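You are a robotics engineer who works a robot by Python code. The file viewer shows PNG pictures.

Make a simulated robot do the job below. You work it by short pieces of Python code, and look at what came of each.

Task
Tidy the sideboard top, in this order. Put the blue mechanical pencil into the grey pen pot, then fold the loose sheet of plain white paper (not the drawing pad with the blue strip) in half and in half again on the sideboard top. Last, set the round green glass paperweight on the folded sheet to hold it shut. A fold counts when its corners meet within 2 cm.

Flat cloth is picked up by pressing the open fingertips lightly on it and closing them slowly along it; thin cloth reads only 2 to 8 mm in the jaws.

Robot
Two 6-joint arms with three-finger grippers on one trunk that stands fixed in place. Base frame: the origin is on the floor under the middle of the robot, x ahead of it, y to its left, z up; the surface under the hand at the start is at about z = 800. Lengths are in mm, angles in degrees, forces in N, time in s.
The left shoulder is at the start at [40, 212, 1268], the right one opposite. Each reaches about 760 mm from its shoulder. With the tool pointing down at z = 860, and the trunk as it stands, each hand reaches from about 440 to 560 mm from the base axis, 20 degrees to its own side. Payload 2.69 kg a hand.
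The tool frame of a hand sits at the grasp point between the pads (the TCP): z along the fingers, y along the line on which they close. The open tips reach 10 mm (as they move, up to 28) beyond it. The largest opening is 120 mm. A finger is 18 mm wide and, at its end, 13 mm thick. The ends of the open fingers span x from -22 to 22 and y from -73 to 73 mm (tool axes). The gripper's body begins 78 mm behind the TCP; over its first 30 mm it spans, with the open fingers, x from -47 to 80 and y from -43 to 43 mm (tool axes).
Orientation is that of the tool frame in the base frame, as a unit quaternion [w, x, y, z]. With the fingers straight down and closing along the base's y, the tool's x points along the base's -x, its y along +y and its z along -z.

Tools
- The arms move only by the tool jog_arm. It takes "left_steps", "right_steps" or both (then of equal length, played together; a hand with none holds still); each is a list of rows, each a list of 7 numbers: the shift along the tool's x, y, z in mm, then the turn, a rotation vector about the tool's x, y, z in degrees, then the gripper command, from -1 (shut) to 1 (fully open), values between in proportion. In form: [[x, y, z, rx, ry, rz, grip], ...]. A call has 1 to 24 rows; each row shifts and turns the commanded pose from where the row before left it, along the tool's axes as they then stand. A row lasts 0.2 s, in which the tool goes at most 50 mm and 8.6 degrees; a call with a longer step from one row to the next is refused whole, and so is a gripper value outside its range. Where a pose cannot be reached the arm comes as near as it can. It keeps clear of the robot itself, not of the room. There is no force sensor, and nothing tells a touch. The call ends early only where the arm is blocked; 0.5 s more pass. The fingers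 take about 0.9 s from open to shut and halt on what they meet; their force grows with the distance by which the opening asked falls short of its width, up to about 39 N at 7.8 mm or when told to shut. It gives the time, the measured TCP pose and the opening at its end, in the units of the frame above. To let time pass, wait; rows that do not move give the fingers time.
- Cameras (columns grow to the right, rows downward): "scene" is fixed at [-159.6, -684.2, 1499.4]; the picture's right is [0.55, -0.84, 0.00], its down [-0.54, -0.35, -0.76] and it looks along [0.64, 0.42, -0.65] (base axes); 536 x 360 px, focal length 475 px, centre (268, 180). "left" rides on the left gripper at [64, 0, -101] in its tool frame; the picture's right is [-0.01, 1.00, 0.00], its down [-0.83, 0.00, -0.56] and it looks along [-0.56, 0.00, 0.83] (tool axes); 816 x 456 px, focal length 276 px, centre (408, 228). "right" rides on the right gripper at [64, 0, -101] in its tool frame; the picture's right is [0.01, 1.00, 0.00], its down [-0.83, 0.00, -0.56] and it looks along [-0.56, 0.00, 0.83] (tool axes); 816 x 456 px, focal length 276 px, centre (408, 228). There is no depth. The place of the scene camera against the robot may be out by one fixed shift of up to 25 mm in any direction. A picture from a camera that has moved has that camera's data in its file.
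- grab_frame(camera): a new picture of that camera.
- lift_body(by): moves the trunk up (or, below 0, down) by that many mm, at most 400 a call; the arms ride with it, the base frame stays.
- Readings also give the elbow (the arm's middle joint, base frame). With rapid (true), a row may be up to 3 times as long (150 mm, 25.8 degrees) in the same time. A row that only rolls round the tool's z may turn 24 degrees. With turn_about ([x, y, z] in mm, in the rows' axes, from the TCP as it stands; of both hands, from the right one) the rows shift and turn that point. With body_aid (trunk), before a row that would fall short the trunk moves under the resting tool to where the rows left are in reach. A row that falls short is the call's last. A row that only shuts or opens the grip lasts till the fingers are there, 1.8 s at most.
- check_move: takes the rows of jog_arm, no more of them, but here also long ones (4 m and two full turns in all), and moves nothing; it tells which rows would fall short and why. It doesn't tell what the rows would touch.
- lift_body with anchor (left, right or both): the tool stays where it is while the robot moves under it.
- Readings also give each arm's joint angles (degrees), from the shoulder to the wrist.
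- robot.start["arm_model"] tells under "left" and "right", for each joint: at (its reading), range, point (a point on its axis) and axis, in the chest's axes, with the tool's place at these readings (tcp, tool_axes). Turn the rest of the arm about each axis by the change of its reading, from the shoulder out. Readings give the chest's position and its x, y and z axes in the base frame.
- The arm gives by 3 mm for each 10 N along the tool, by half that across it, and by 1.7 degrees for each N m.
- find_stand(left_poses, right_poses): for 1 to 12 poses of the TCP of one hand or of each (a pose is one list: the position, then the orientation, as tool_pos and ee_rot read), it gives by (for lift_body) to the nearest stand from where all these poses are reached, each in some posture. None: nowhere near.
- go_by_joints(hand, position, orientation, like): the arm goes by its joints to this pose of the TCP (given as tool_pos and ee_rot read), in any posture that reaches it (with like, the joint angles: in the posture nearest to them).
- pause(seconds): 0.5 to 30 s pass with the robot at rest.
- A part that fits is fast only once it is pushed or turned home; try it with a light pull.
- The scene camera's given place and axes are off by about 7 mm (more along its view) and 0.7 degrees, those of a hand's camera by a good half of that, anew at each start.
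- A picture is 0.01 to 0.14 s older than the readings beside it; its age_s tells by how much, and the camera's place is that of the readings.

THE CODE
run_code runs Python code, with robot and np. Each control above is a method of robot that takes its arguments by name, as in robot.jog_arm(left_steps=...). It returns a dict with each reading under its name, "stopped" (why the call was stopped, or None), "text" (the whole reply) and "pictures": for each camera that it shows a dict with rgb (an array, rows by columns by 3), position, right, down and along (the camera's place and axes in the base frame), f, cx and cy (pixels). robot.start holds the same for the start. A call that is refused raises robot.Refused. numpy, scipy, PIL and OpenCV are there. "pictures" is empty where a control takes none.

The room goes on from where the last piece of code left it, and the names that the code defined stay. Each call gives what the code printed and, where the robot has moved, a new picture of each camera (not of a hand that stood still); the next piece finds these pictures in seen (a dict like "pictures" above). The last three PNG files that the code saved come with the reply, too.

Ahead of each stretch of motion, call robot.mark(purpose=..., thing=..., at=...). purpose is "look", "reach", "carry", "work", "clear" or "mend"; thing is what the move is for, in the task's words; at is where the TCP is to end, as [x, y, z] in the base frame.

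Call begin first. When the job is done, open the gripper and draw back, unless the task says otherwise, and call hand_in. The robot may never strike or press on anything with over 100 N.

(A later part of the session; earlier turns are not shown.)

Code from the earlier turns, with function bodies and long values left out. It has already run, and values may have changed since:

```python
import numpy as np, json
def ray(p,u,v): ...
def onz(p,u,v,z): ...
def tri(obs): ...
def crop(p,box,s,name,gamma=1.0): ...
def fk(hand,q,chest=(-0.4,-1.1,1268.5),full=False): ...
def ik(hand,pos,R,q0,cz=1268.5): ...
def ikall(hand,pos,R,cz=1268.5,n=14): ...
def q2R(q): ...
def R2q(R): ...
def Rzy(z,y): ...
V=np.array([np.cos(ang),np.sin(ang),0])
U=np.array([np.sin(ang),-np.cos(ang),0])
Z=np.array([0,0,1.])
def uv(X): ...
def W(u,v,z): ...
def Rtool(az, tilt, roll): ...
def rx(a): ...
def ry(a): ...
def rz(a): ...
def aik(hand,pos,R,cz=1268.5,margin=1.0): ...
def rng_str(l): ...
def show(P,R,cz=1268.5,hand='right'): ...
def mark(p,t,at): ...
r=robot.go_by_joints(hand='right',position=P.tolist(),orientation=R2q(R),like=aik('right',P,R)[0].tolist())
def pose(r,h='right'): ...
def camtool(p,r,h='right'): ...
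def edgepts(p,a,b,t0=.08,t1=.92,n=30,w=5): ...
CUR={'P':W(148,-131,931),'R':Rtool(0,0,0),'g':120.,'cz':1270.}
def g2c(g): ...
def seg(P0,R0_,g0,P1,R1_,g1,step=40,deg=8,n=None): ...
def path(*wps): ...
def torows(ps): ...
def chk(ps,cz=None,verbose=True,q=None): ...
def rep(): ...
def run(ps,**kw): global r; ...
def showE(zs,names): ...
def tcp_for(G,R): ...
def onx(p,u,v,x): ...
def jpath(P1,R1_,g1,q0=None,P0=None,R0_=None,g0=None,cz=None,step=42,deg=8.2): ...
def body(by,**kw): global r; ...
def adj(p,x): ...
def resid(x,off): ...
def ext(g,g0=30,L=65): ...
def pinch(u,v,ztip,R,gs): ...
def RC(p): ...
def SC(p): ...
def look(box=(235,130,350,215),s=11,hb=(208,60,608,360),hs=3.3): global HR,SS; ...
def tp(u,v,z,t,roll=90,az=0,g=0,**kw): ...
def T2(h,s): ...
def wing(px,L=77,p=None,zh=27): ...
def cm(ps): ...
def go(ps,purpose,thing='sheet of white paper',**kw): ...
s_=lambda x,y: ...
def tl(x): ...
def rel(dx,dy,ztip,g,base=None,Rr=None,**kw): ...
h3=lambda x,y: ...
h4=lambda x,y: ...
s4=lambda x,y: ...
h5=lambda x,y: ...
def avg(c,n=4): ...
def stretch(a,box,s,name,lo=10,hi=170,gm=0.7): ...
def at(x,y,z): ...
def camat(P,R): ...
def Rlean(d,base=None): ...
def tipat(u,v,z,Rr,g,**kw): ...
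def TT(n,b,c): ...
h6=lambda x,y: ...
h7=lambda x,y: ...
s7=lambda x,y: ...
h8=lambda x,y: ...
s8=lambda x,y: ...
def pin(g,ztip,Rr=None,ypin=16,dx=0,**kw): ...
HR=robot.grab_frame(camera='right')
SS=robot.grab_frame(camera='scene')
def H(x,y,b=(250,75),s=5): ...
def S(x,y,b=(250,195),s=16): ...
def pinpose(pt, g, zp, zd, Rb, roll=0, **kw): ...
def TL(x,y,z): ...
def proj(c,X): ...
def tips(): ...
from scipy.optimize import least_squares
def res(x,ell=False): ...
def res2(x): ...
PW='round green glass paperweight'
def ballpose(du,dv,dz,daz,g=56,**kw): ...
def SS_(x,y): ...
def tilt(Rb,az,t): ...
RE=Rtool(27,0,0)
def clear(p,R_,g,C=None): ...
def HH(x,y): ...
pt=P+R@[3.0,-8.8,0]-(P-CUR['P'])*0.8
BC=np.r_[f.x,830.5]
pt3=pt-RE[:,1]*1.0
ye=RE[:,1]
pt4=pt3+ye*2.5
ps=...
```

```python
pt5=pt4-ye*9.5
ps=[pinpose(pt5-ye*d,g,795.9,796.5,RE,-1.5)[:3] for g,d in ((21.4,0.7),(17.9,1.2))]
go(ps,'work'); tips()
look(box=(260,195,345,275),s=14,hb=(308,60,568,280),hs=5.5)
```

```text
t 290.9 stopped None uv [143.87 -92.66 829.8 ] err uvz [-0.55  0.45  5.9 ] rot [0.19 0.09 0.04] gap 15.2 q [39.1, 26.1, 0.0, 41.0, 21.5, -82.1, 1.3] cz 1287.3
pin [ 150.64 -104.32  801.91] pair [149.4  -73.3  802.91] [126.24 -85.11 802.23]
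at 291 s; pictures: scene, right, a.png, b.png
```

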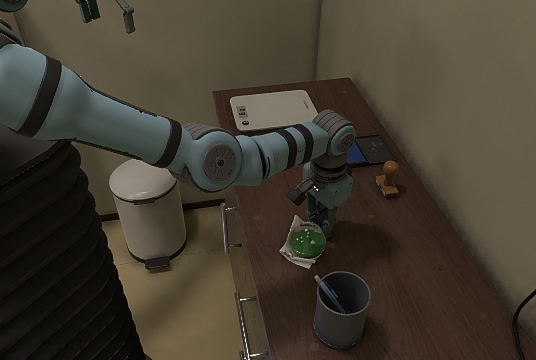

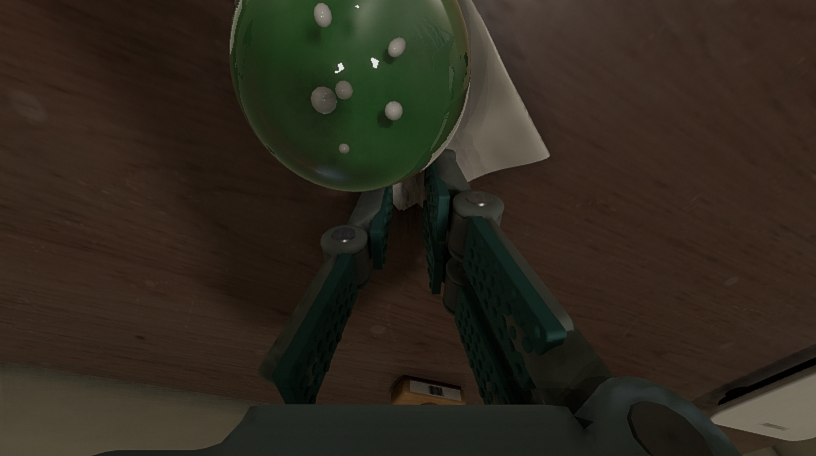

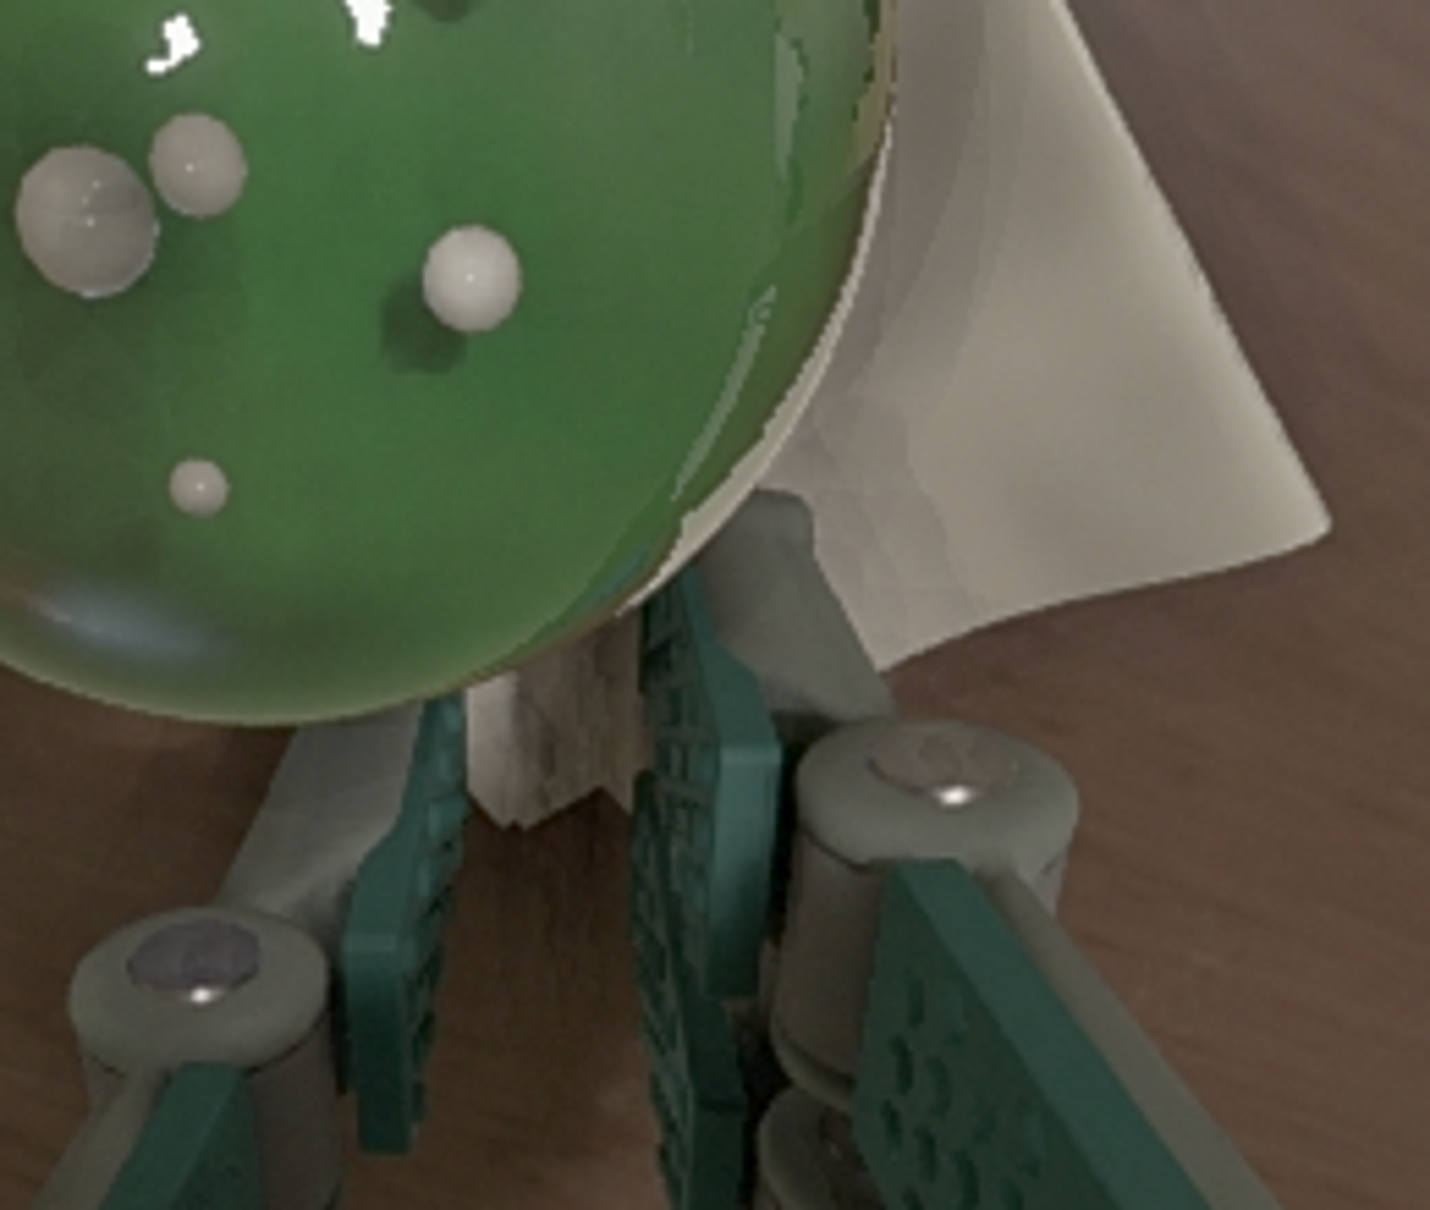

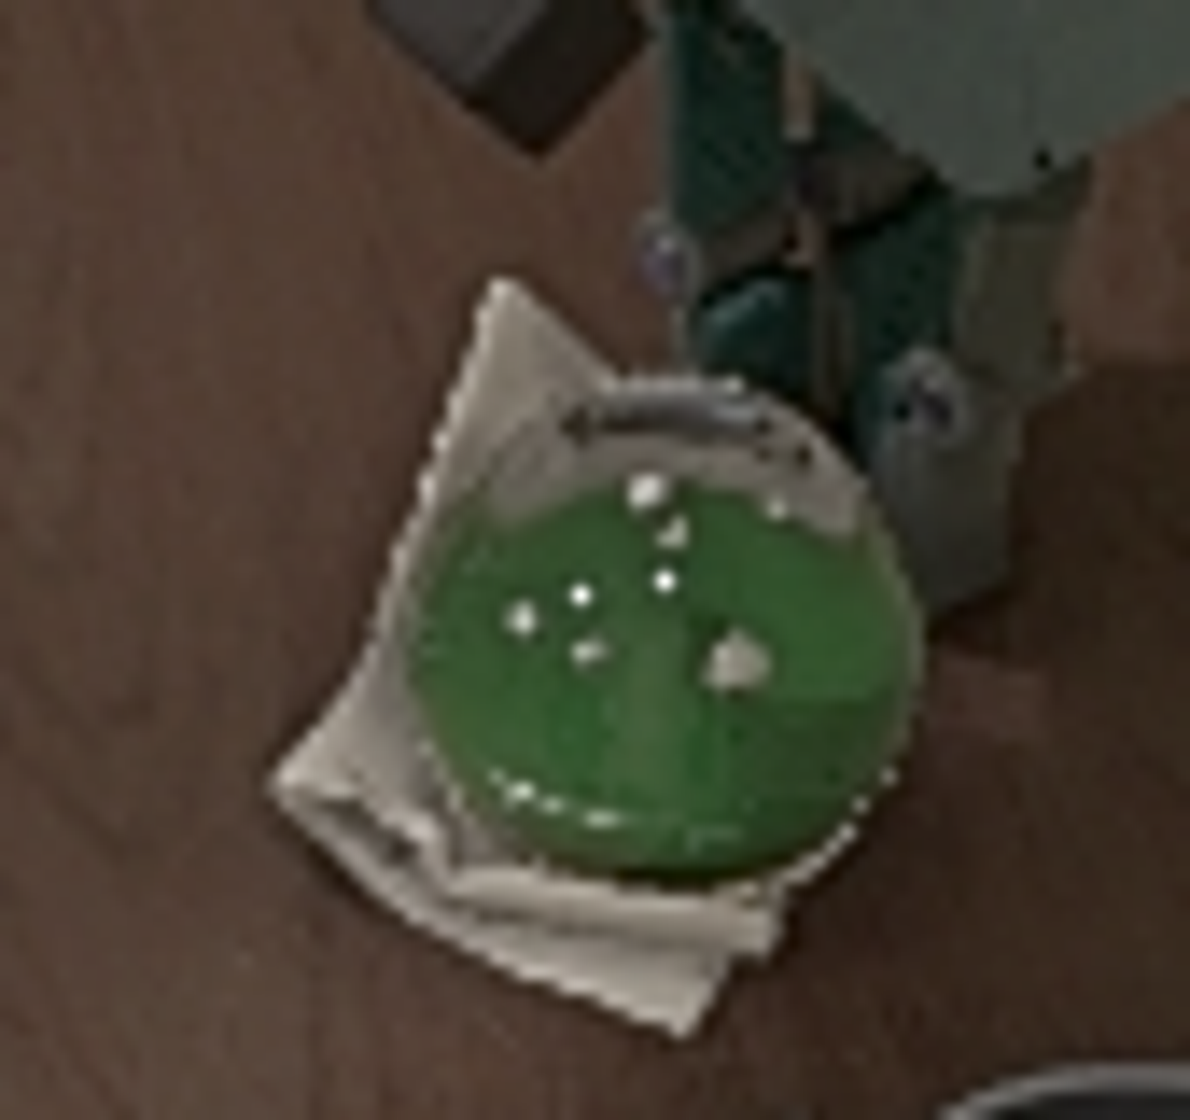

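```python
P0=CUR['P'].copy()
ps=path((P0+Z*9,RE,17.9,dict(n=2)),(P0+Z*52-RE[:,0]*4,RE,60,dict(n=2)))
BCn=BC+U*2-V*4
print([round(clear(*p,C=BCn),1) for p in ps])
go(ps,'clear'); tips()
look(box=(260,195,345,275),s=14,hb=(278,0,568,230),hs=5)
```

```text
[np.float64(4.4), np.float64(4.5), np.float64(12.7), np.float64(20.6)]
t 292.2 stopped None uv [147.76 -93.87 876.  ] err uvz [-0.23 -2.58  0.1 ] rot [-0.09 -0.07  0.27] gap 60.0 q [39.5, 27.8, 0.0, 51.2, 21.1, -93.9, 3.7] cz 1287.9
pin [ 164.51 -126.36  849.83] pair [142.63 -55.51 849.69] [119.51 -67.42 849.68]
at 292 s; pictures: scene, right, a.png, b.png
```

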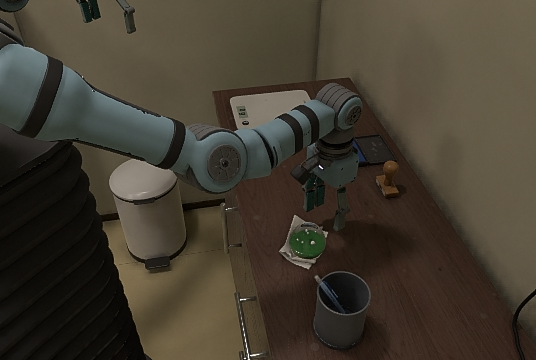

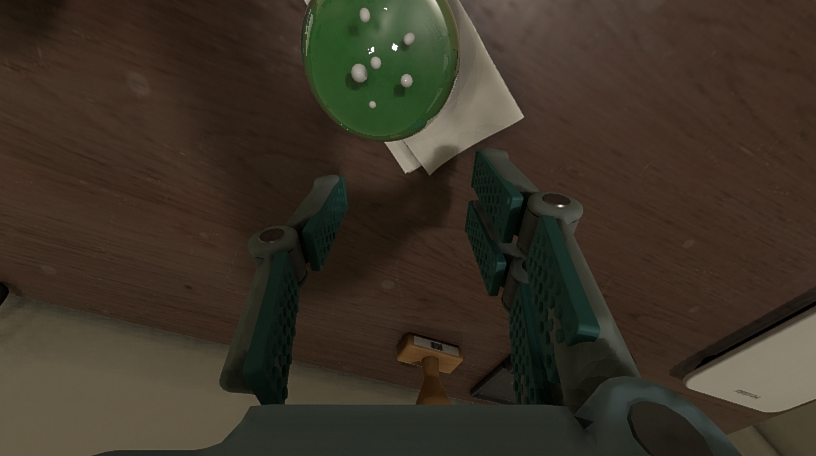

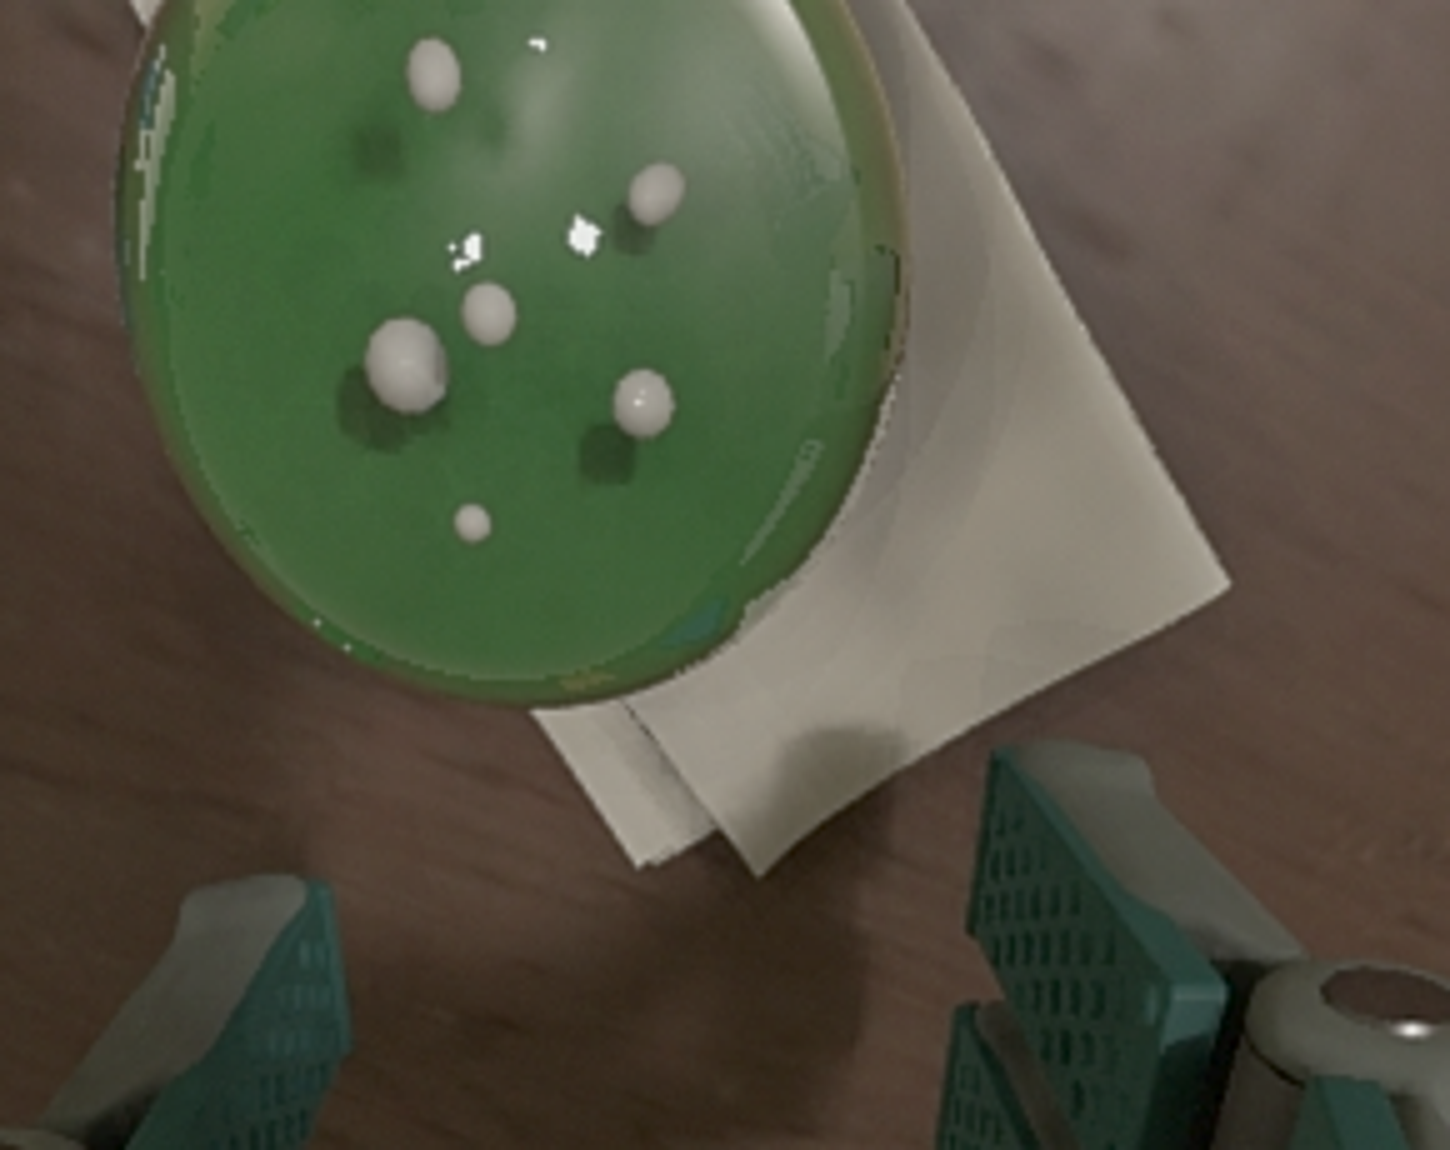

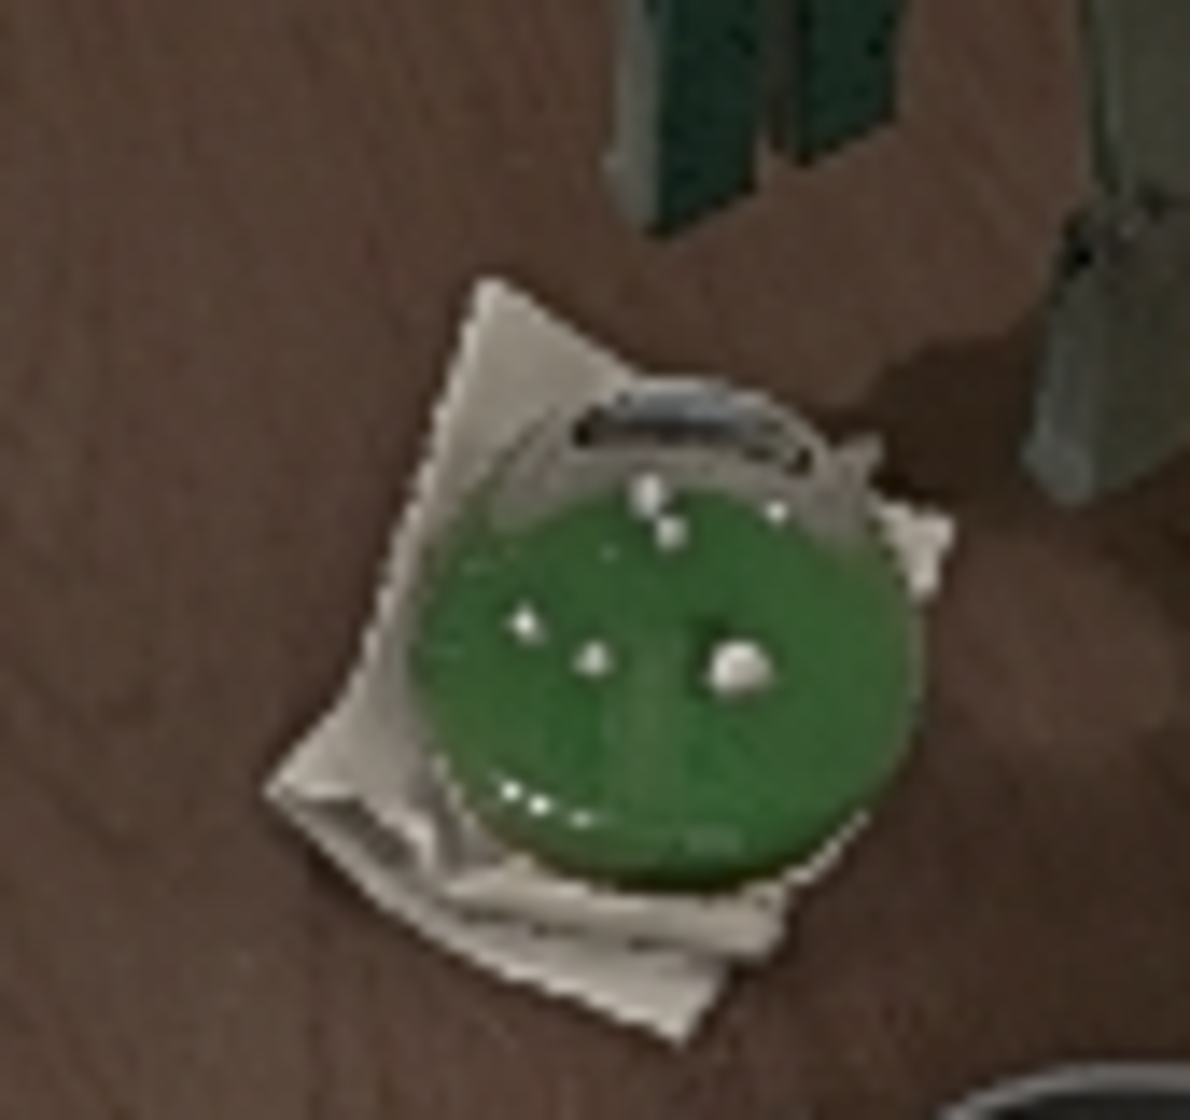

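```python
P,R=pose(r); HA=dict(HR)
def HH(x,y): return H(x,y,(278,0),5)
b=avg('scene',12); stretch(b,(275,208,335,273),18,'b.png',lo=10,hi=170,gm=0.8)
a=avg('right',8); stretch(a,(380,125,460,185),16,'a.png',lo=20,hi=170,gm=0.9)
A2,e1=tri([(RC(HR),*HH(638,868)),(SC(SS),*SS_(958,520))]);A4,e2=tri([(RC(HR),*HH(760,879)),(SC(SS),*SS_(880,435))])
print(uv(A2),e1,uv(A4),e2,np.linalg.norm(A2-A4))
TT('Fo',HH(1232,583),SS_(487,278))
for z in (806,811,816): print(z,uv(onz(SC(SS),*SS_(683,1048),z)),uv(onz(SC(SS),*SS_(768,958),z+4)),uv(onz(SC(SS),*SS_(783,915),z+5)))
```

```text
[152.65 -94.76 811.29] [0.9, 0.9] [144.52 -81.88 816.97] [0.5, 0.5] 16.254926181539886
Fo [ 90.89 -62.51 837.77] [0.1, 0.1] [36.2  54.01 38.11]
806 [  95.52 -176.62  806.  ] [ 109.07 -166.72  810.  ] [ 112.48 -160.66  811.  ]
811 [  94.34 -180.52  811.  ] [ 107.78 -170.71  815.  ] [ 111.17 -164.7   816.  ]
816 [  93.15 -184.42  816.  ] [ 106.49 -174.7   820.  ] [ 109.85 -168.74  821.  ]
at 292 s; pictures: b.png, a.png
```

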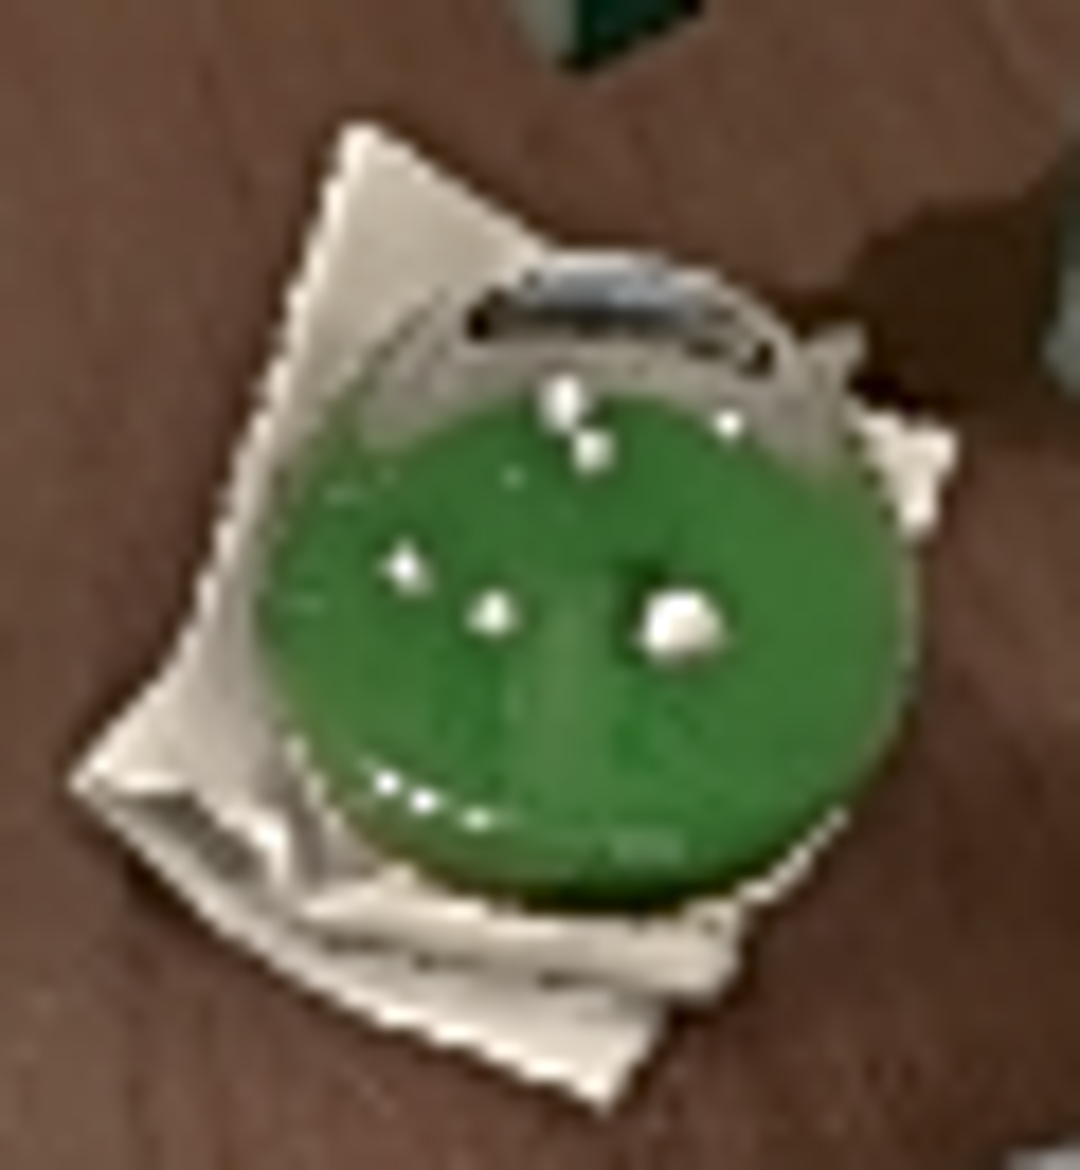

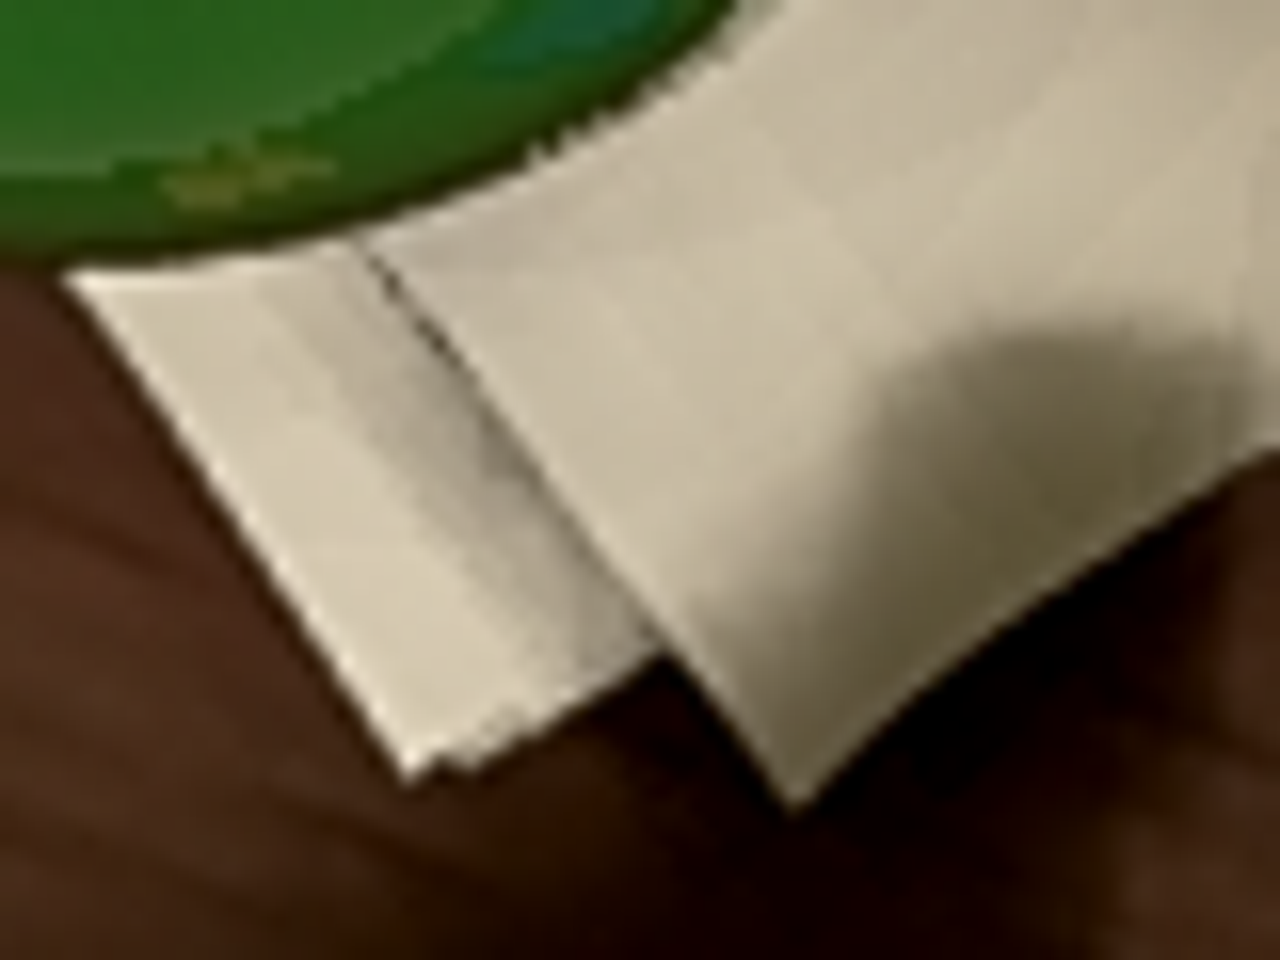

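```python
ps=path((W(140,-100,897),RE,80,dict(n=1)),(W(112,-128,902),RE,96,dict(n=2)))
print([round(clear(*p,C=BCn),1) for p in ps])
go(ps,'look'); P,R=pose(r)
a=avg('right',8); stretch(a,(300,40,520,220),6.5,'a.png',lo=20,hi=170,gm=0.9)
b=avg('scene',12); stretch(b,(275,208,335,273),18,'b.png',lo=10,hi=170,gm=0.8)
HR=robot.grab_frame(camera='right')['pictures']['right']
```

```text
[np.float64(30.6), np.float64(30.8), np.float64(34.4)]
t 293.3 stopped None uv [ 110.71 -131.29  901.3 ] err uvz [-1.29 -3.29 -0.7 ] rot [ 0.12 -0.34  0.13] gap 96.2 q [25.3, 35.3, 0.0, 77.6, 32.6, -104.8, 13.4] cz 1287.9
at 293 s; pictures: scene, right, a.png, b.png
```

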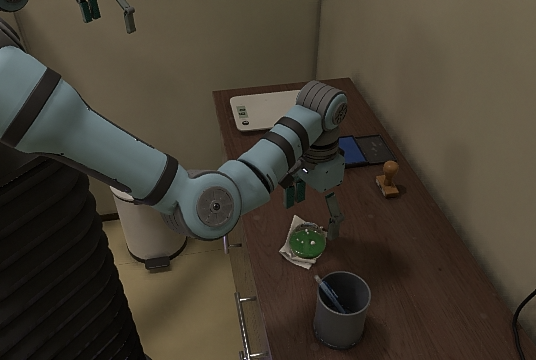

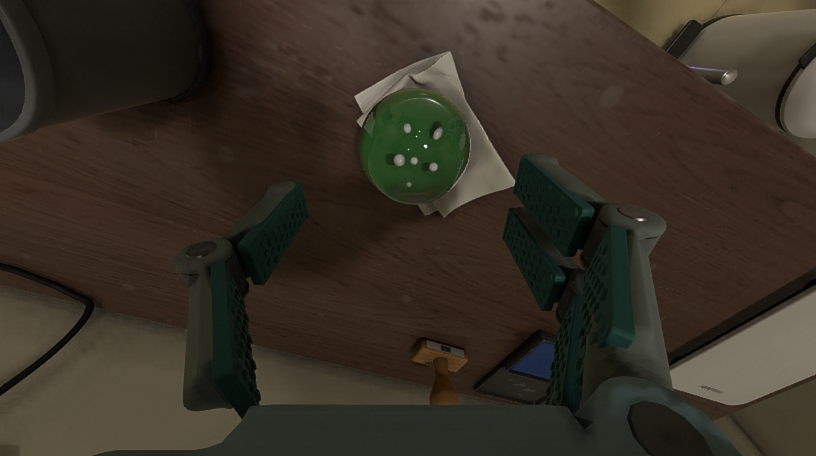

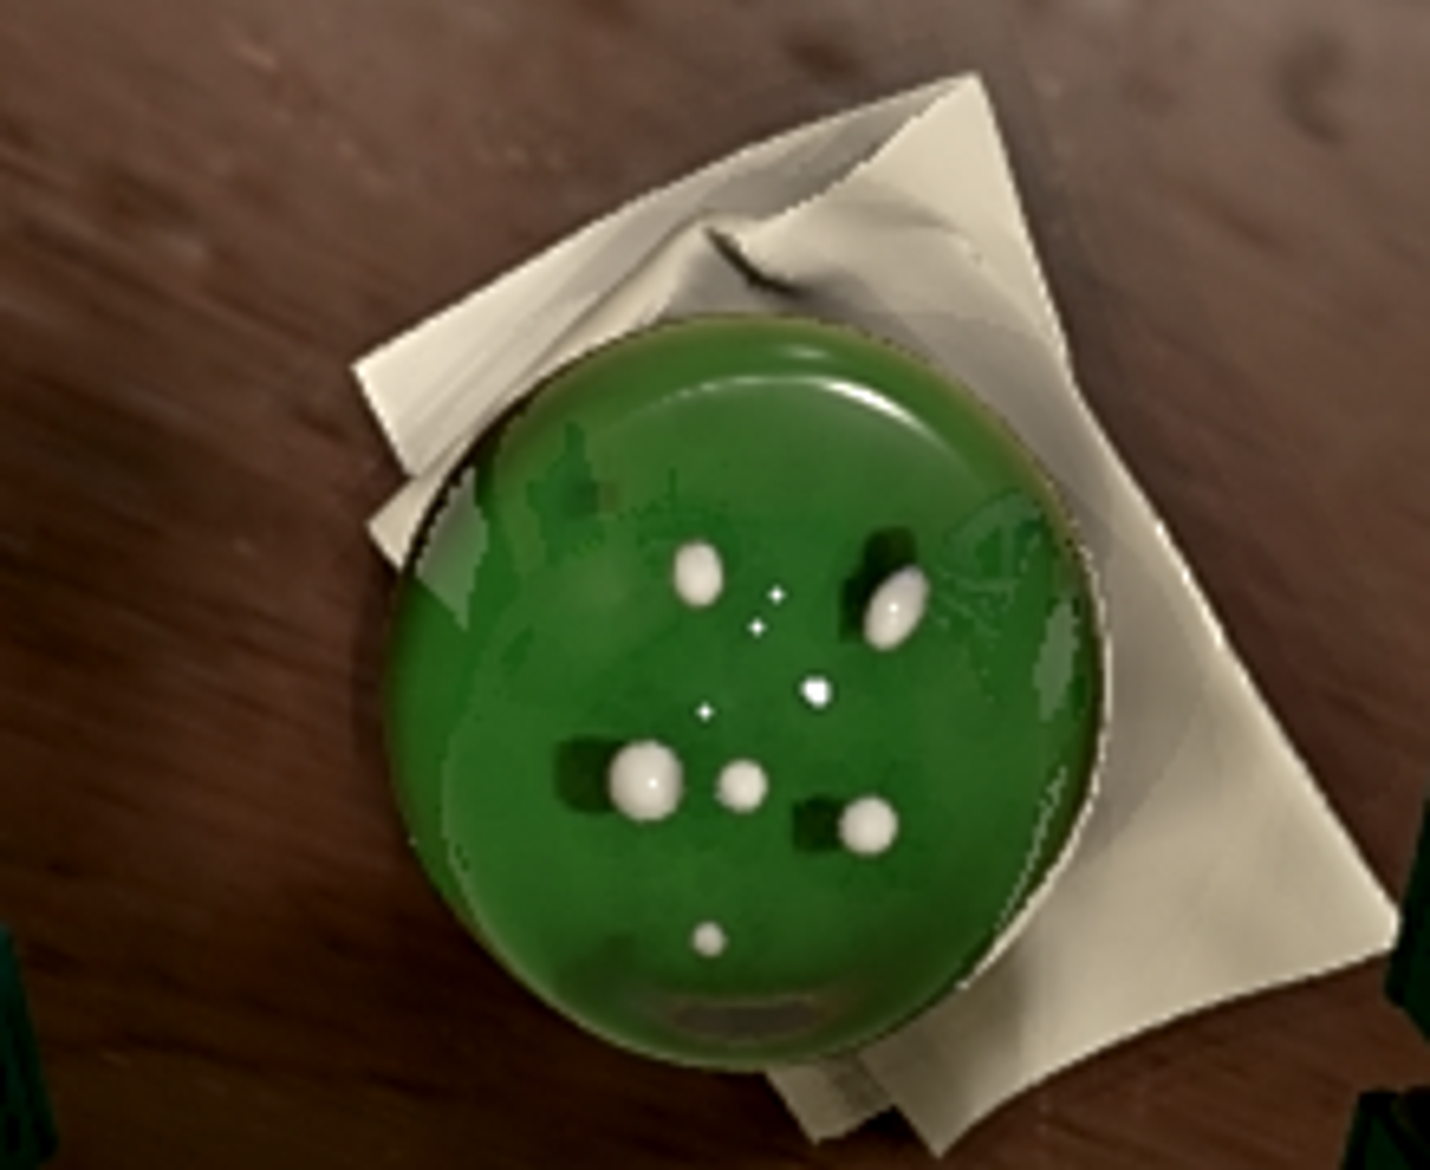

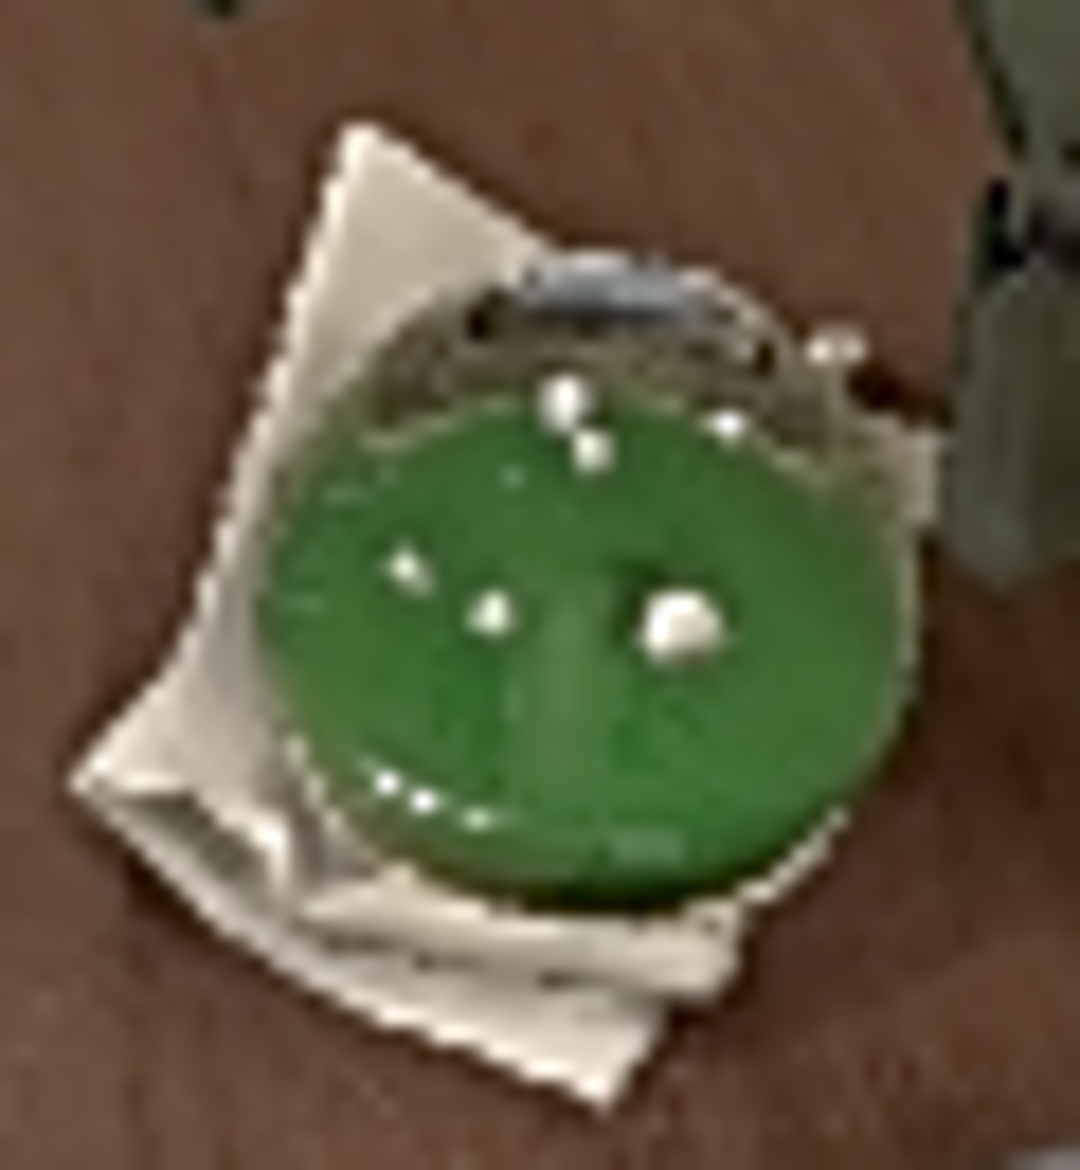

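```python
def H2(x,y): return H(x,y,(300,40),6.5)
def S2(x,y): return S(x,y,(275,208),18)
def T3(*o): X,e=tri(list(o)); return X,np.round(e,1)
Bc_,e=T3((RC(HR),*H2(351,368)),(SC(SS),*S2(608,1112)));print('Bc',uv(Bc_),e)
Tc_,e=T3((RC(HR),*H2(364,526)),(SC(SS),*S2(715,998)));print('Tc',uv(Tc_),e,np.linalg.norm(Tc_-Bc_))
Tc2_,e=T3((RC(HR),*H2(400,572)),(SC(SS),*S2(740,935)));print('Tc2',uv(Tc2_),e,np.linalg.norm(Tc2_-Bc_))
A2,e=T3((RC(HR),*H2(816,1146)),(RC(HA),*HH(638,868)),(SC(SS),*S2(960,437)));print('L2',uv(A2),e)
A4,e=T3((RC(HR),*H2(941,1161)),(RC(HA),*HH(760,879)),(SC(SS),*S2(864,325)));print('L4',uv(A4),e,np.linalg.norm(A4-A2))
A2b,e=T3((RC(HR),*H2(816,1146)),(RC(HA),*HH(638,868)));A4b,e=T3((RC(HR),*H2(941,1161)),(RC(HA),*HH(760,879)));print(uv(A2b),uv(A4b),np.linalg.norm(A4b-A2b))
X,e=T3((RC(HR),*H2(977,72)),(SC(SS),*S2(68,782)));print('Fc',uv(X),e)
X,e=T3((RC(HR),*H2(1410,935)),(RC(HA),*HH(1232,583)));print('Fo',uv(X),e)
Hq5=[(735,314),(900,355),(1040,480),(1110,680),(1070,850),(950,1000),(760,1072),(560,1010),(430,870),(385,700),(420,530),(560,370)]
rs=[ray(RC(HR),*H2(x,y)) for x,y in Hq5]
f=least_squares(lambda x:res([*x,830.5,34.8]),BC[:2]); BC=np.r_[f.x,830.5]; print('ball',uv(BC),np.round(f.fun,1))
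e_=(A2-Bc_)*[1,1,0];e_/=np.linalg.norm(e_);n_=np.cross(Z,e_)
for n,X in dict(Bc=Bc_,Tc=Tc_,Tc2=Tc2_,L4=A4,ball=BC).items(): print(n,np.round([(X-A2)@n_,(X-A2)@e_,X[2]],1))
print(e_@U,e_@V)
```

```text
Bc [  94.56 -178.37  808.41] [0.4 0.4]
Tc [ 106.39 -171.48  815.68] [0.9 0.9] 15.502184215081073
Tc2 [ 109.01 -166.54  818.77] [1.9 1.9] 21.35852165156506
L2 [152.36 -94.42 809.93] [1.2 0.3 1.4]
L4 [144.42 -81.53 815.73] [1.3 0.1 1.3] 16.209887406705263
[153.08 -93.79 806.56] [146.22 -79.74 809.69] 15.942559129797534
Fc [  45.84 -138.33  822.48] [0.1 0.1]
Fo [ 90.74 -57.79 827.76] [0.1 0.1]
ball [ 100.91 -131.73  830.5 ] [-0.3 -0.8 -1.  -0.4 -1.  -0.9 -0.4 -1.2 -1.  -0.7 -0.5 -0.5]
Bc [   0.  -101.9  808.4]
Tc [ -5.8 -89.5 815.7]
Tc2 [ -5.2 -84.  818.8]
L4 [ 13.8   6.1 815.7]
ball [ 21.2 -59.9 830.5]
0.5671033006245404 0.82364667571766
at 293 s; pictures: none, as the robot has not moved
```

```python
RF=Rtool(-28,0,0)
err=(P-CUR['P'])*[1,1,0]
GF=BC+Z*14-err*0.7
ps=path((GF+Z*34,RF,96,dict(n=7)))
print([round(clear(*p),1) for p in ps]); print(chk(ps))
go(ps,'reach',thing=PW)
look(box=(260,195,345,275),s=14,hb=(258,40,558,320),hs=4.3)
```

```text
[np.float64(33.6), np.float64(30.1), np.float64(27.1), np.float64(24.5), np.float64(22.4), np.float64(20.8), np.float64(19.7)]
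0 [ 110.54 -128.2   898.64] [  26   34   77   32 -105   21] 8
1 [ 109.09 -128.41  895.29] [  25   34   77   32 -104   29] 8
2 [ 107.63 -128.61  891.93] [  25   34   77   32 -104   37] 8
3 [ 106.18 -128.81  888.57] [  24   34   77   31 -103   45] 8
4 [ 104.72 -129.02  885.21] [  24   34   77   31 -103   53] 8
5 [ 103.27 -129.22  881.86] [  23   33   77   31 -102   61] 8
6 [ 101.81 -129.42  878.5 ] [  23   33   77   31 -102   69] 8
True
t 295.1 stopped None uv [ 102.05 -131.03  879.2 ] err uvz [ 0.24 -1.61  0.7 ] rot [-0.25  0.07 -0.19] gap 96.2 q [23.0, 33.6, 0.0, 76.8, 31.2, -101.9, 68.7] cz 1287.9
at 295 s; pictures: scene, right, a.png, b.png
```

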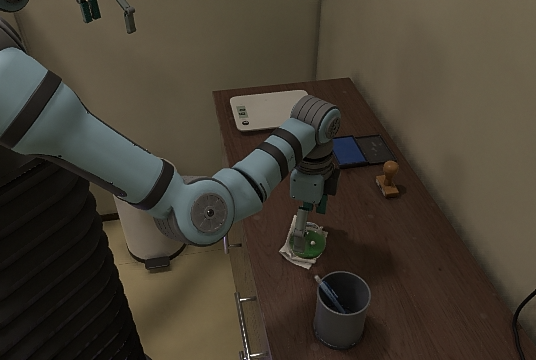

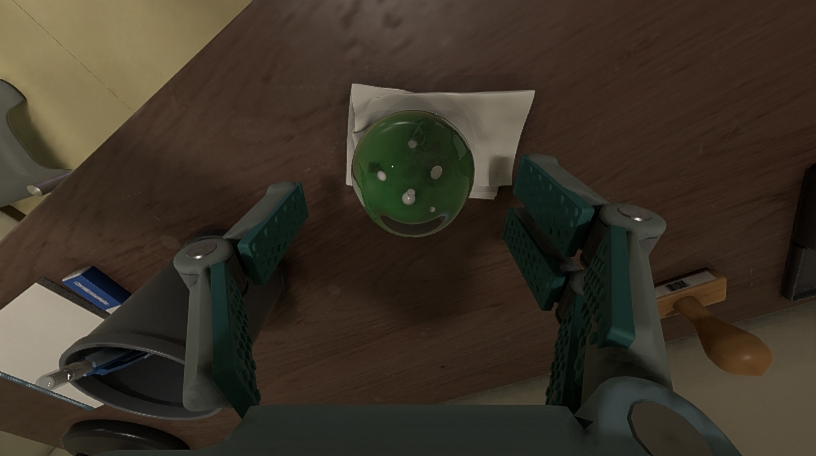

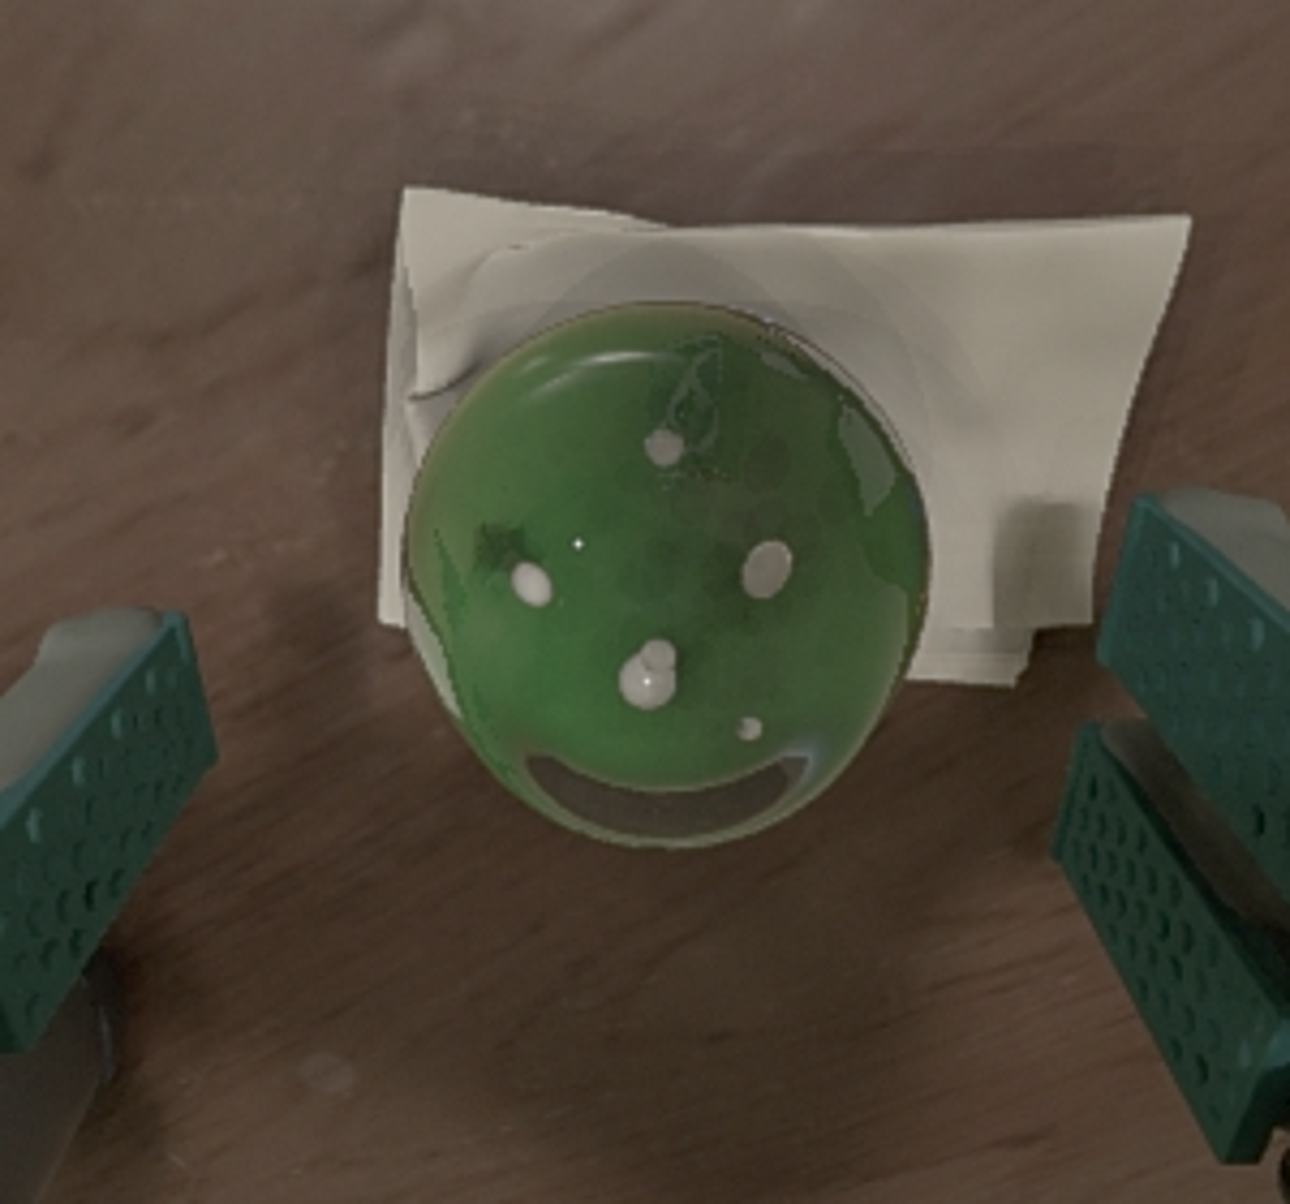

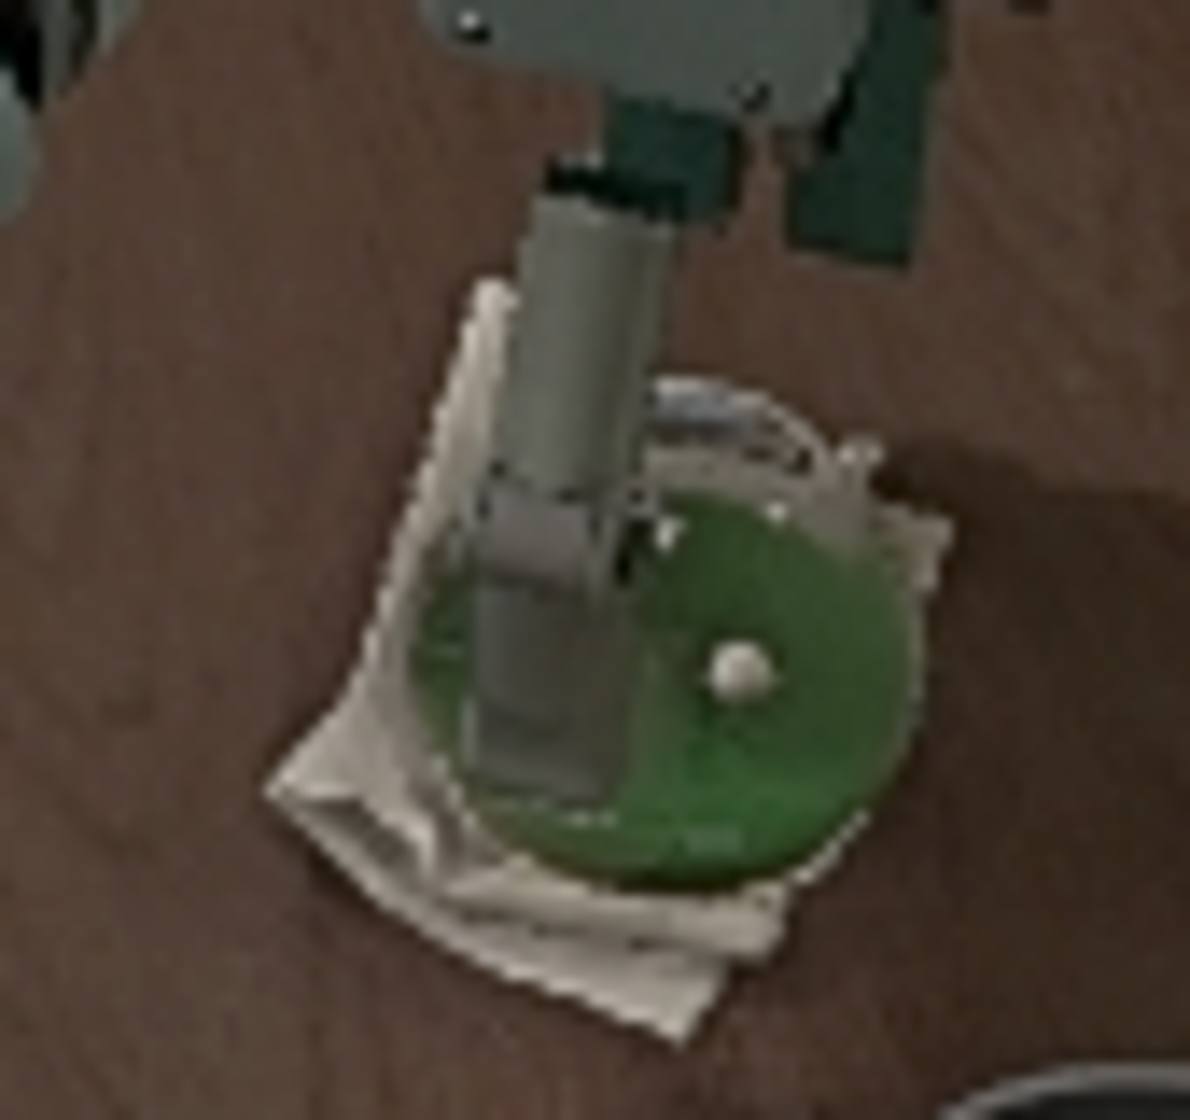

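```python
P,R=pose(r); HB=dict(HR)
def H3(x,y): return H(x,y,(258,40),4.3)
Hq6=[(668,302),(790,332),(885,425),(930,560),(900,690),(810,800),(668,849),(540,810),(445,705),(406,560),(450,420),(545,333)]
rs=[ray(RC(HR),*H3(x,y)) for x,y in Hq6]
f=least_squares(lambda x:res([*x,830.5,34.8]),BC[:2]); B2=np.r_[f.x,830.5]; print('ball',uv(B2),np.round(f.fun,1),R.T@(B2-P))
for n,p,q in (('L2',(1016,686),(638,868)),('L4',(1091,623),(760,879)),('Fo',(1191,215),(1232,583))):
    X,e=T3((RC(HR),*H3(*p)),(RC(HA),*HH(*q)));print(n,uv(X),e)
err=(P-CUR['P'])*[1,1,0]
GF=B2+Z*13-err-RF[:,1]*0.8
ps=path((GF,RF,80,dict(n=3)))
go(ps,'reach',thing=PW)
run([(GF,RF,71),(GF,RF,58)])
look(box=(260,195,345,275),s=14,hb=(258,40,558,320),hs=4.3)
```

```text
ball [ 102.4  -129.36  830.5 ] [-0.1 -0.1 -0.7 -0.6 -1.1 -0.5  0.3 -0.5 -1.4 -0.7 -0.3 -0.1] [ 0.54  1.85 48.69]
L2 [154.77 -92.67 804.39] [1.1 1.1]
L4 [147.47 -78.79 808.1 ] [0.8 0.8]
Fo [ 91.24 -57.05 828.13] [1. 1.]
t 296.1 stopped None uv [ 102.03 -130.61  844.  ] err uvz [ 0.25 -2.15  0.5 ] rot [-0.29  0.3   0.29] gap 79.7 q [23.1, 31.0, 0.0, 69.4, 28.4, -95.5, 65.3] cz 1287.9
t 297.0 stopped None uv [ 101.73 -130.2   844.1 ] err uvz [-0.05 -1.75  0.6 ] rot [-0.29  0.3   0.29] gap 70.3 q [23.0, 31.0, 0.0, 69.6, 28.4, -95.6, 65.4] cz 1287.9
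at 297 s; pictures: scene, right, a.png, b.png
```

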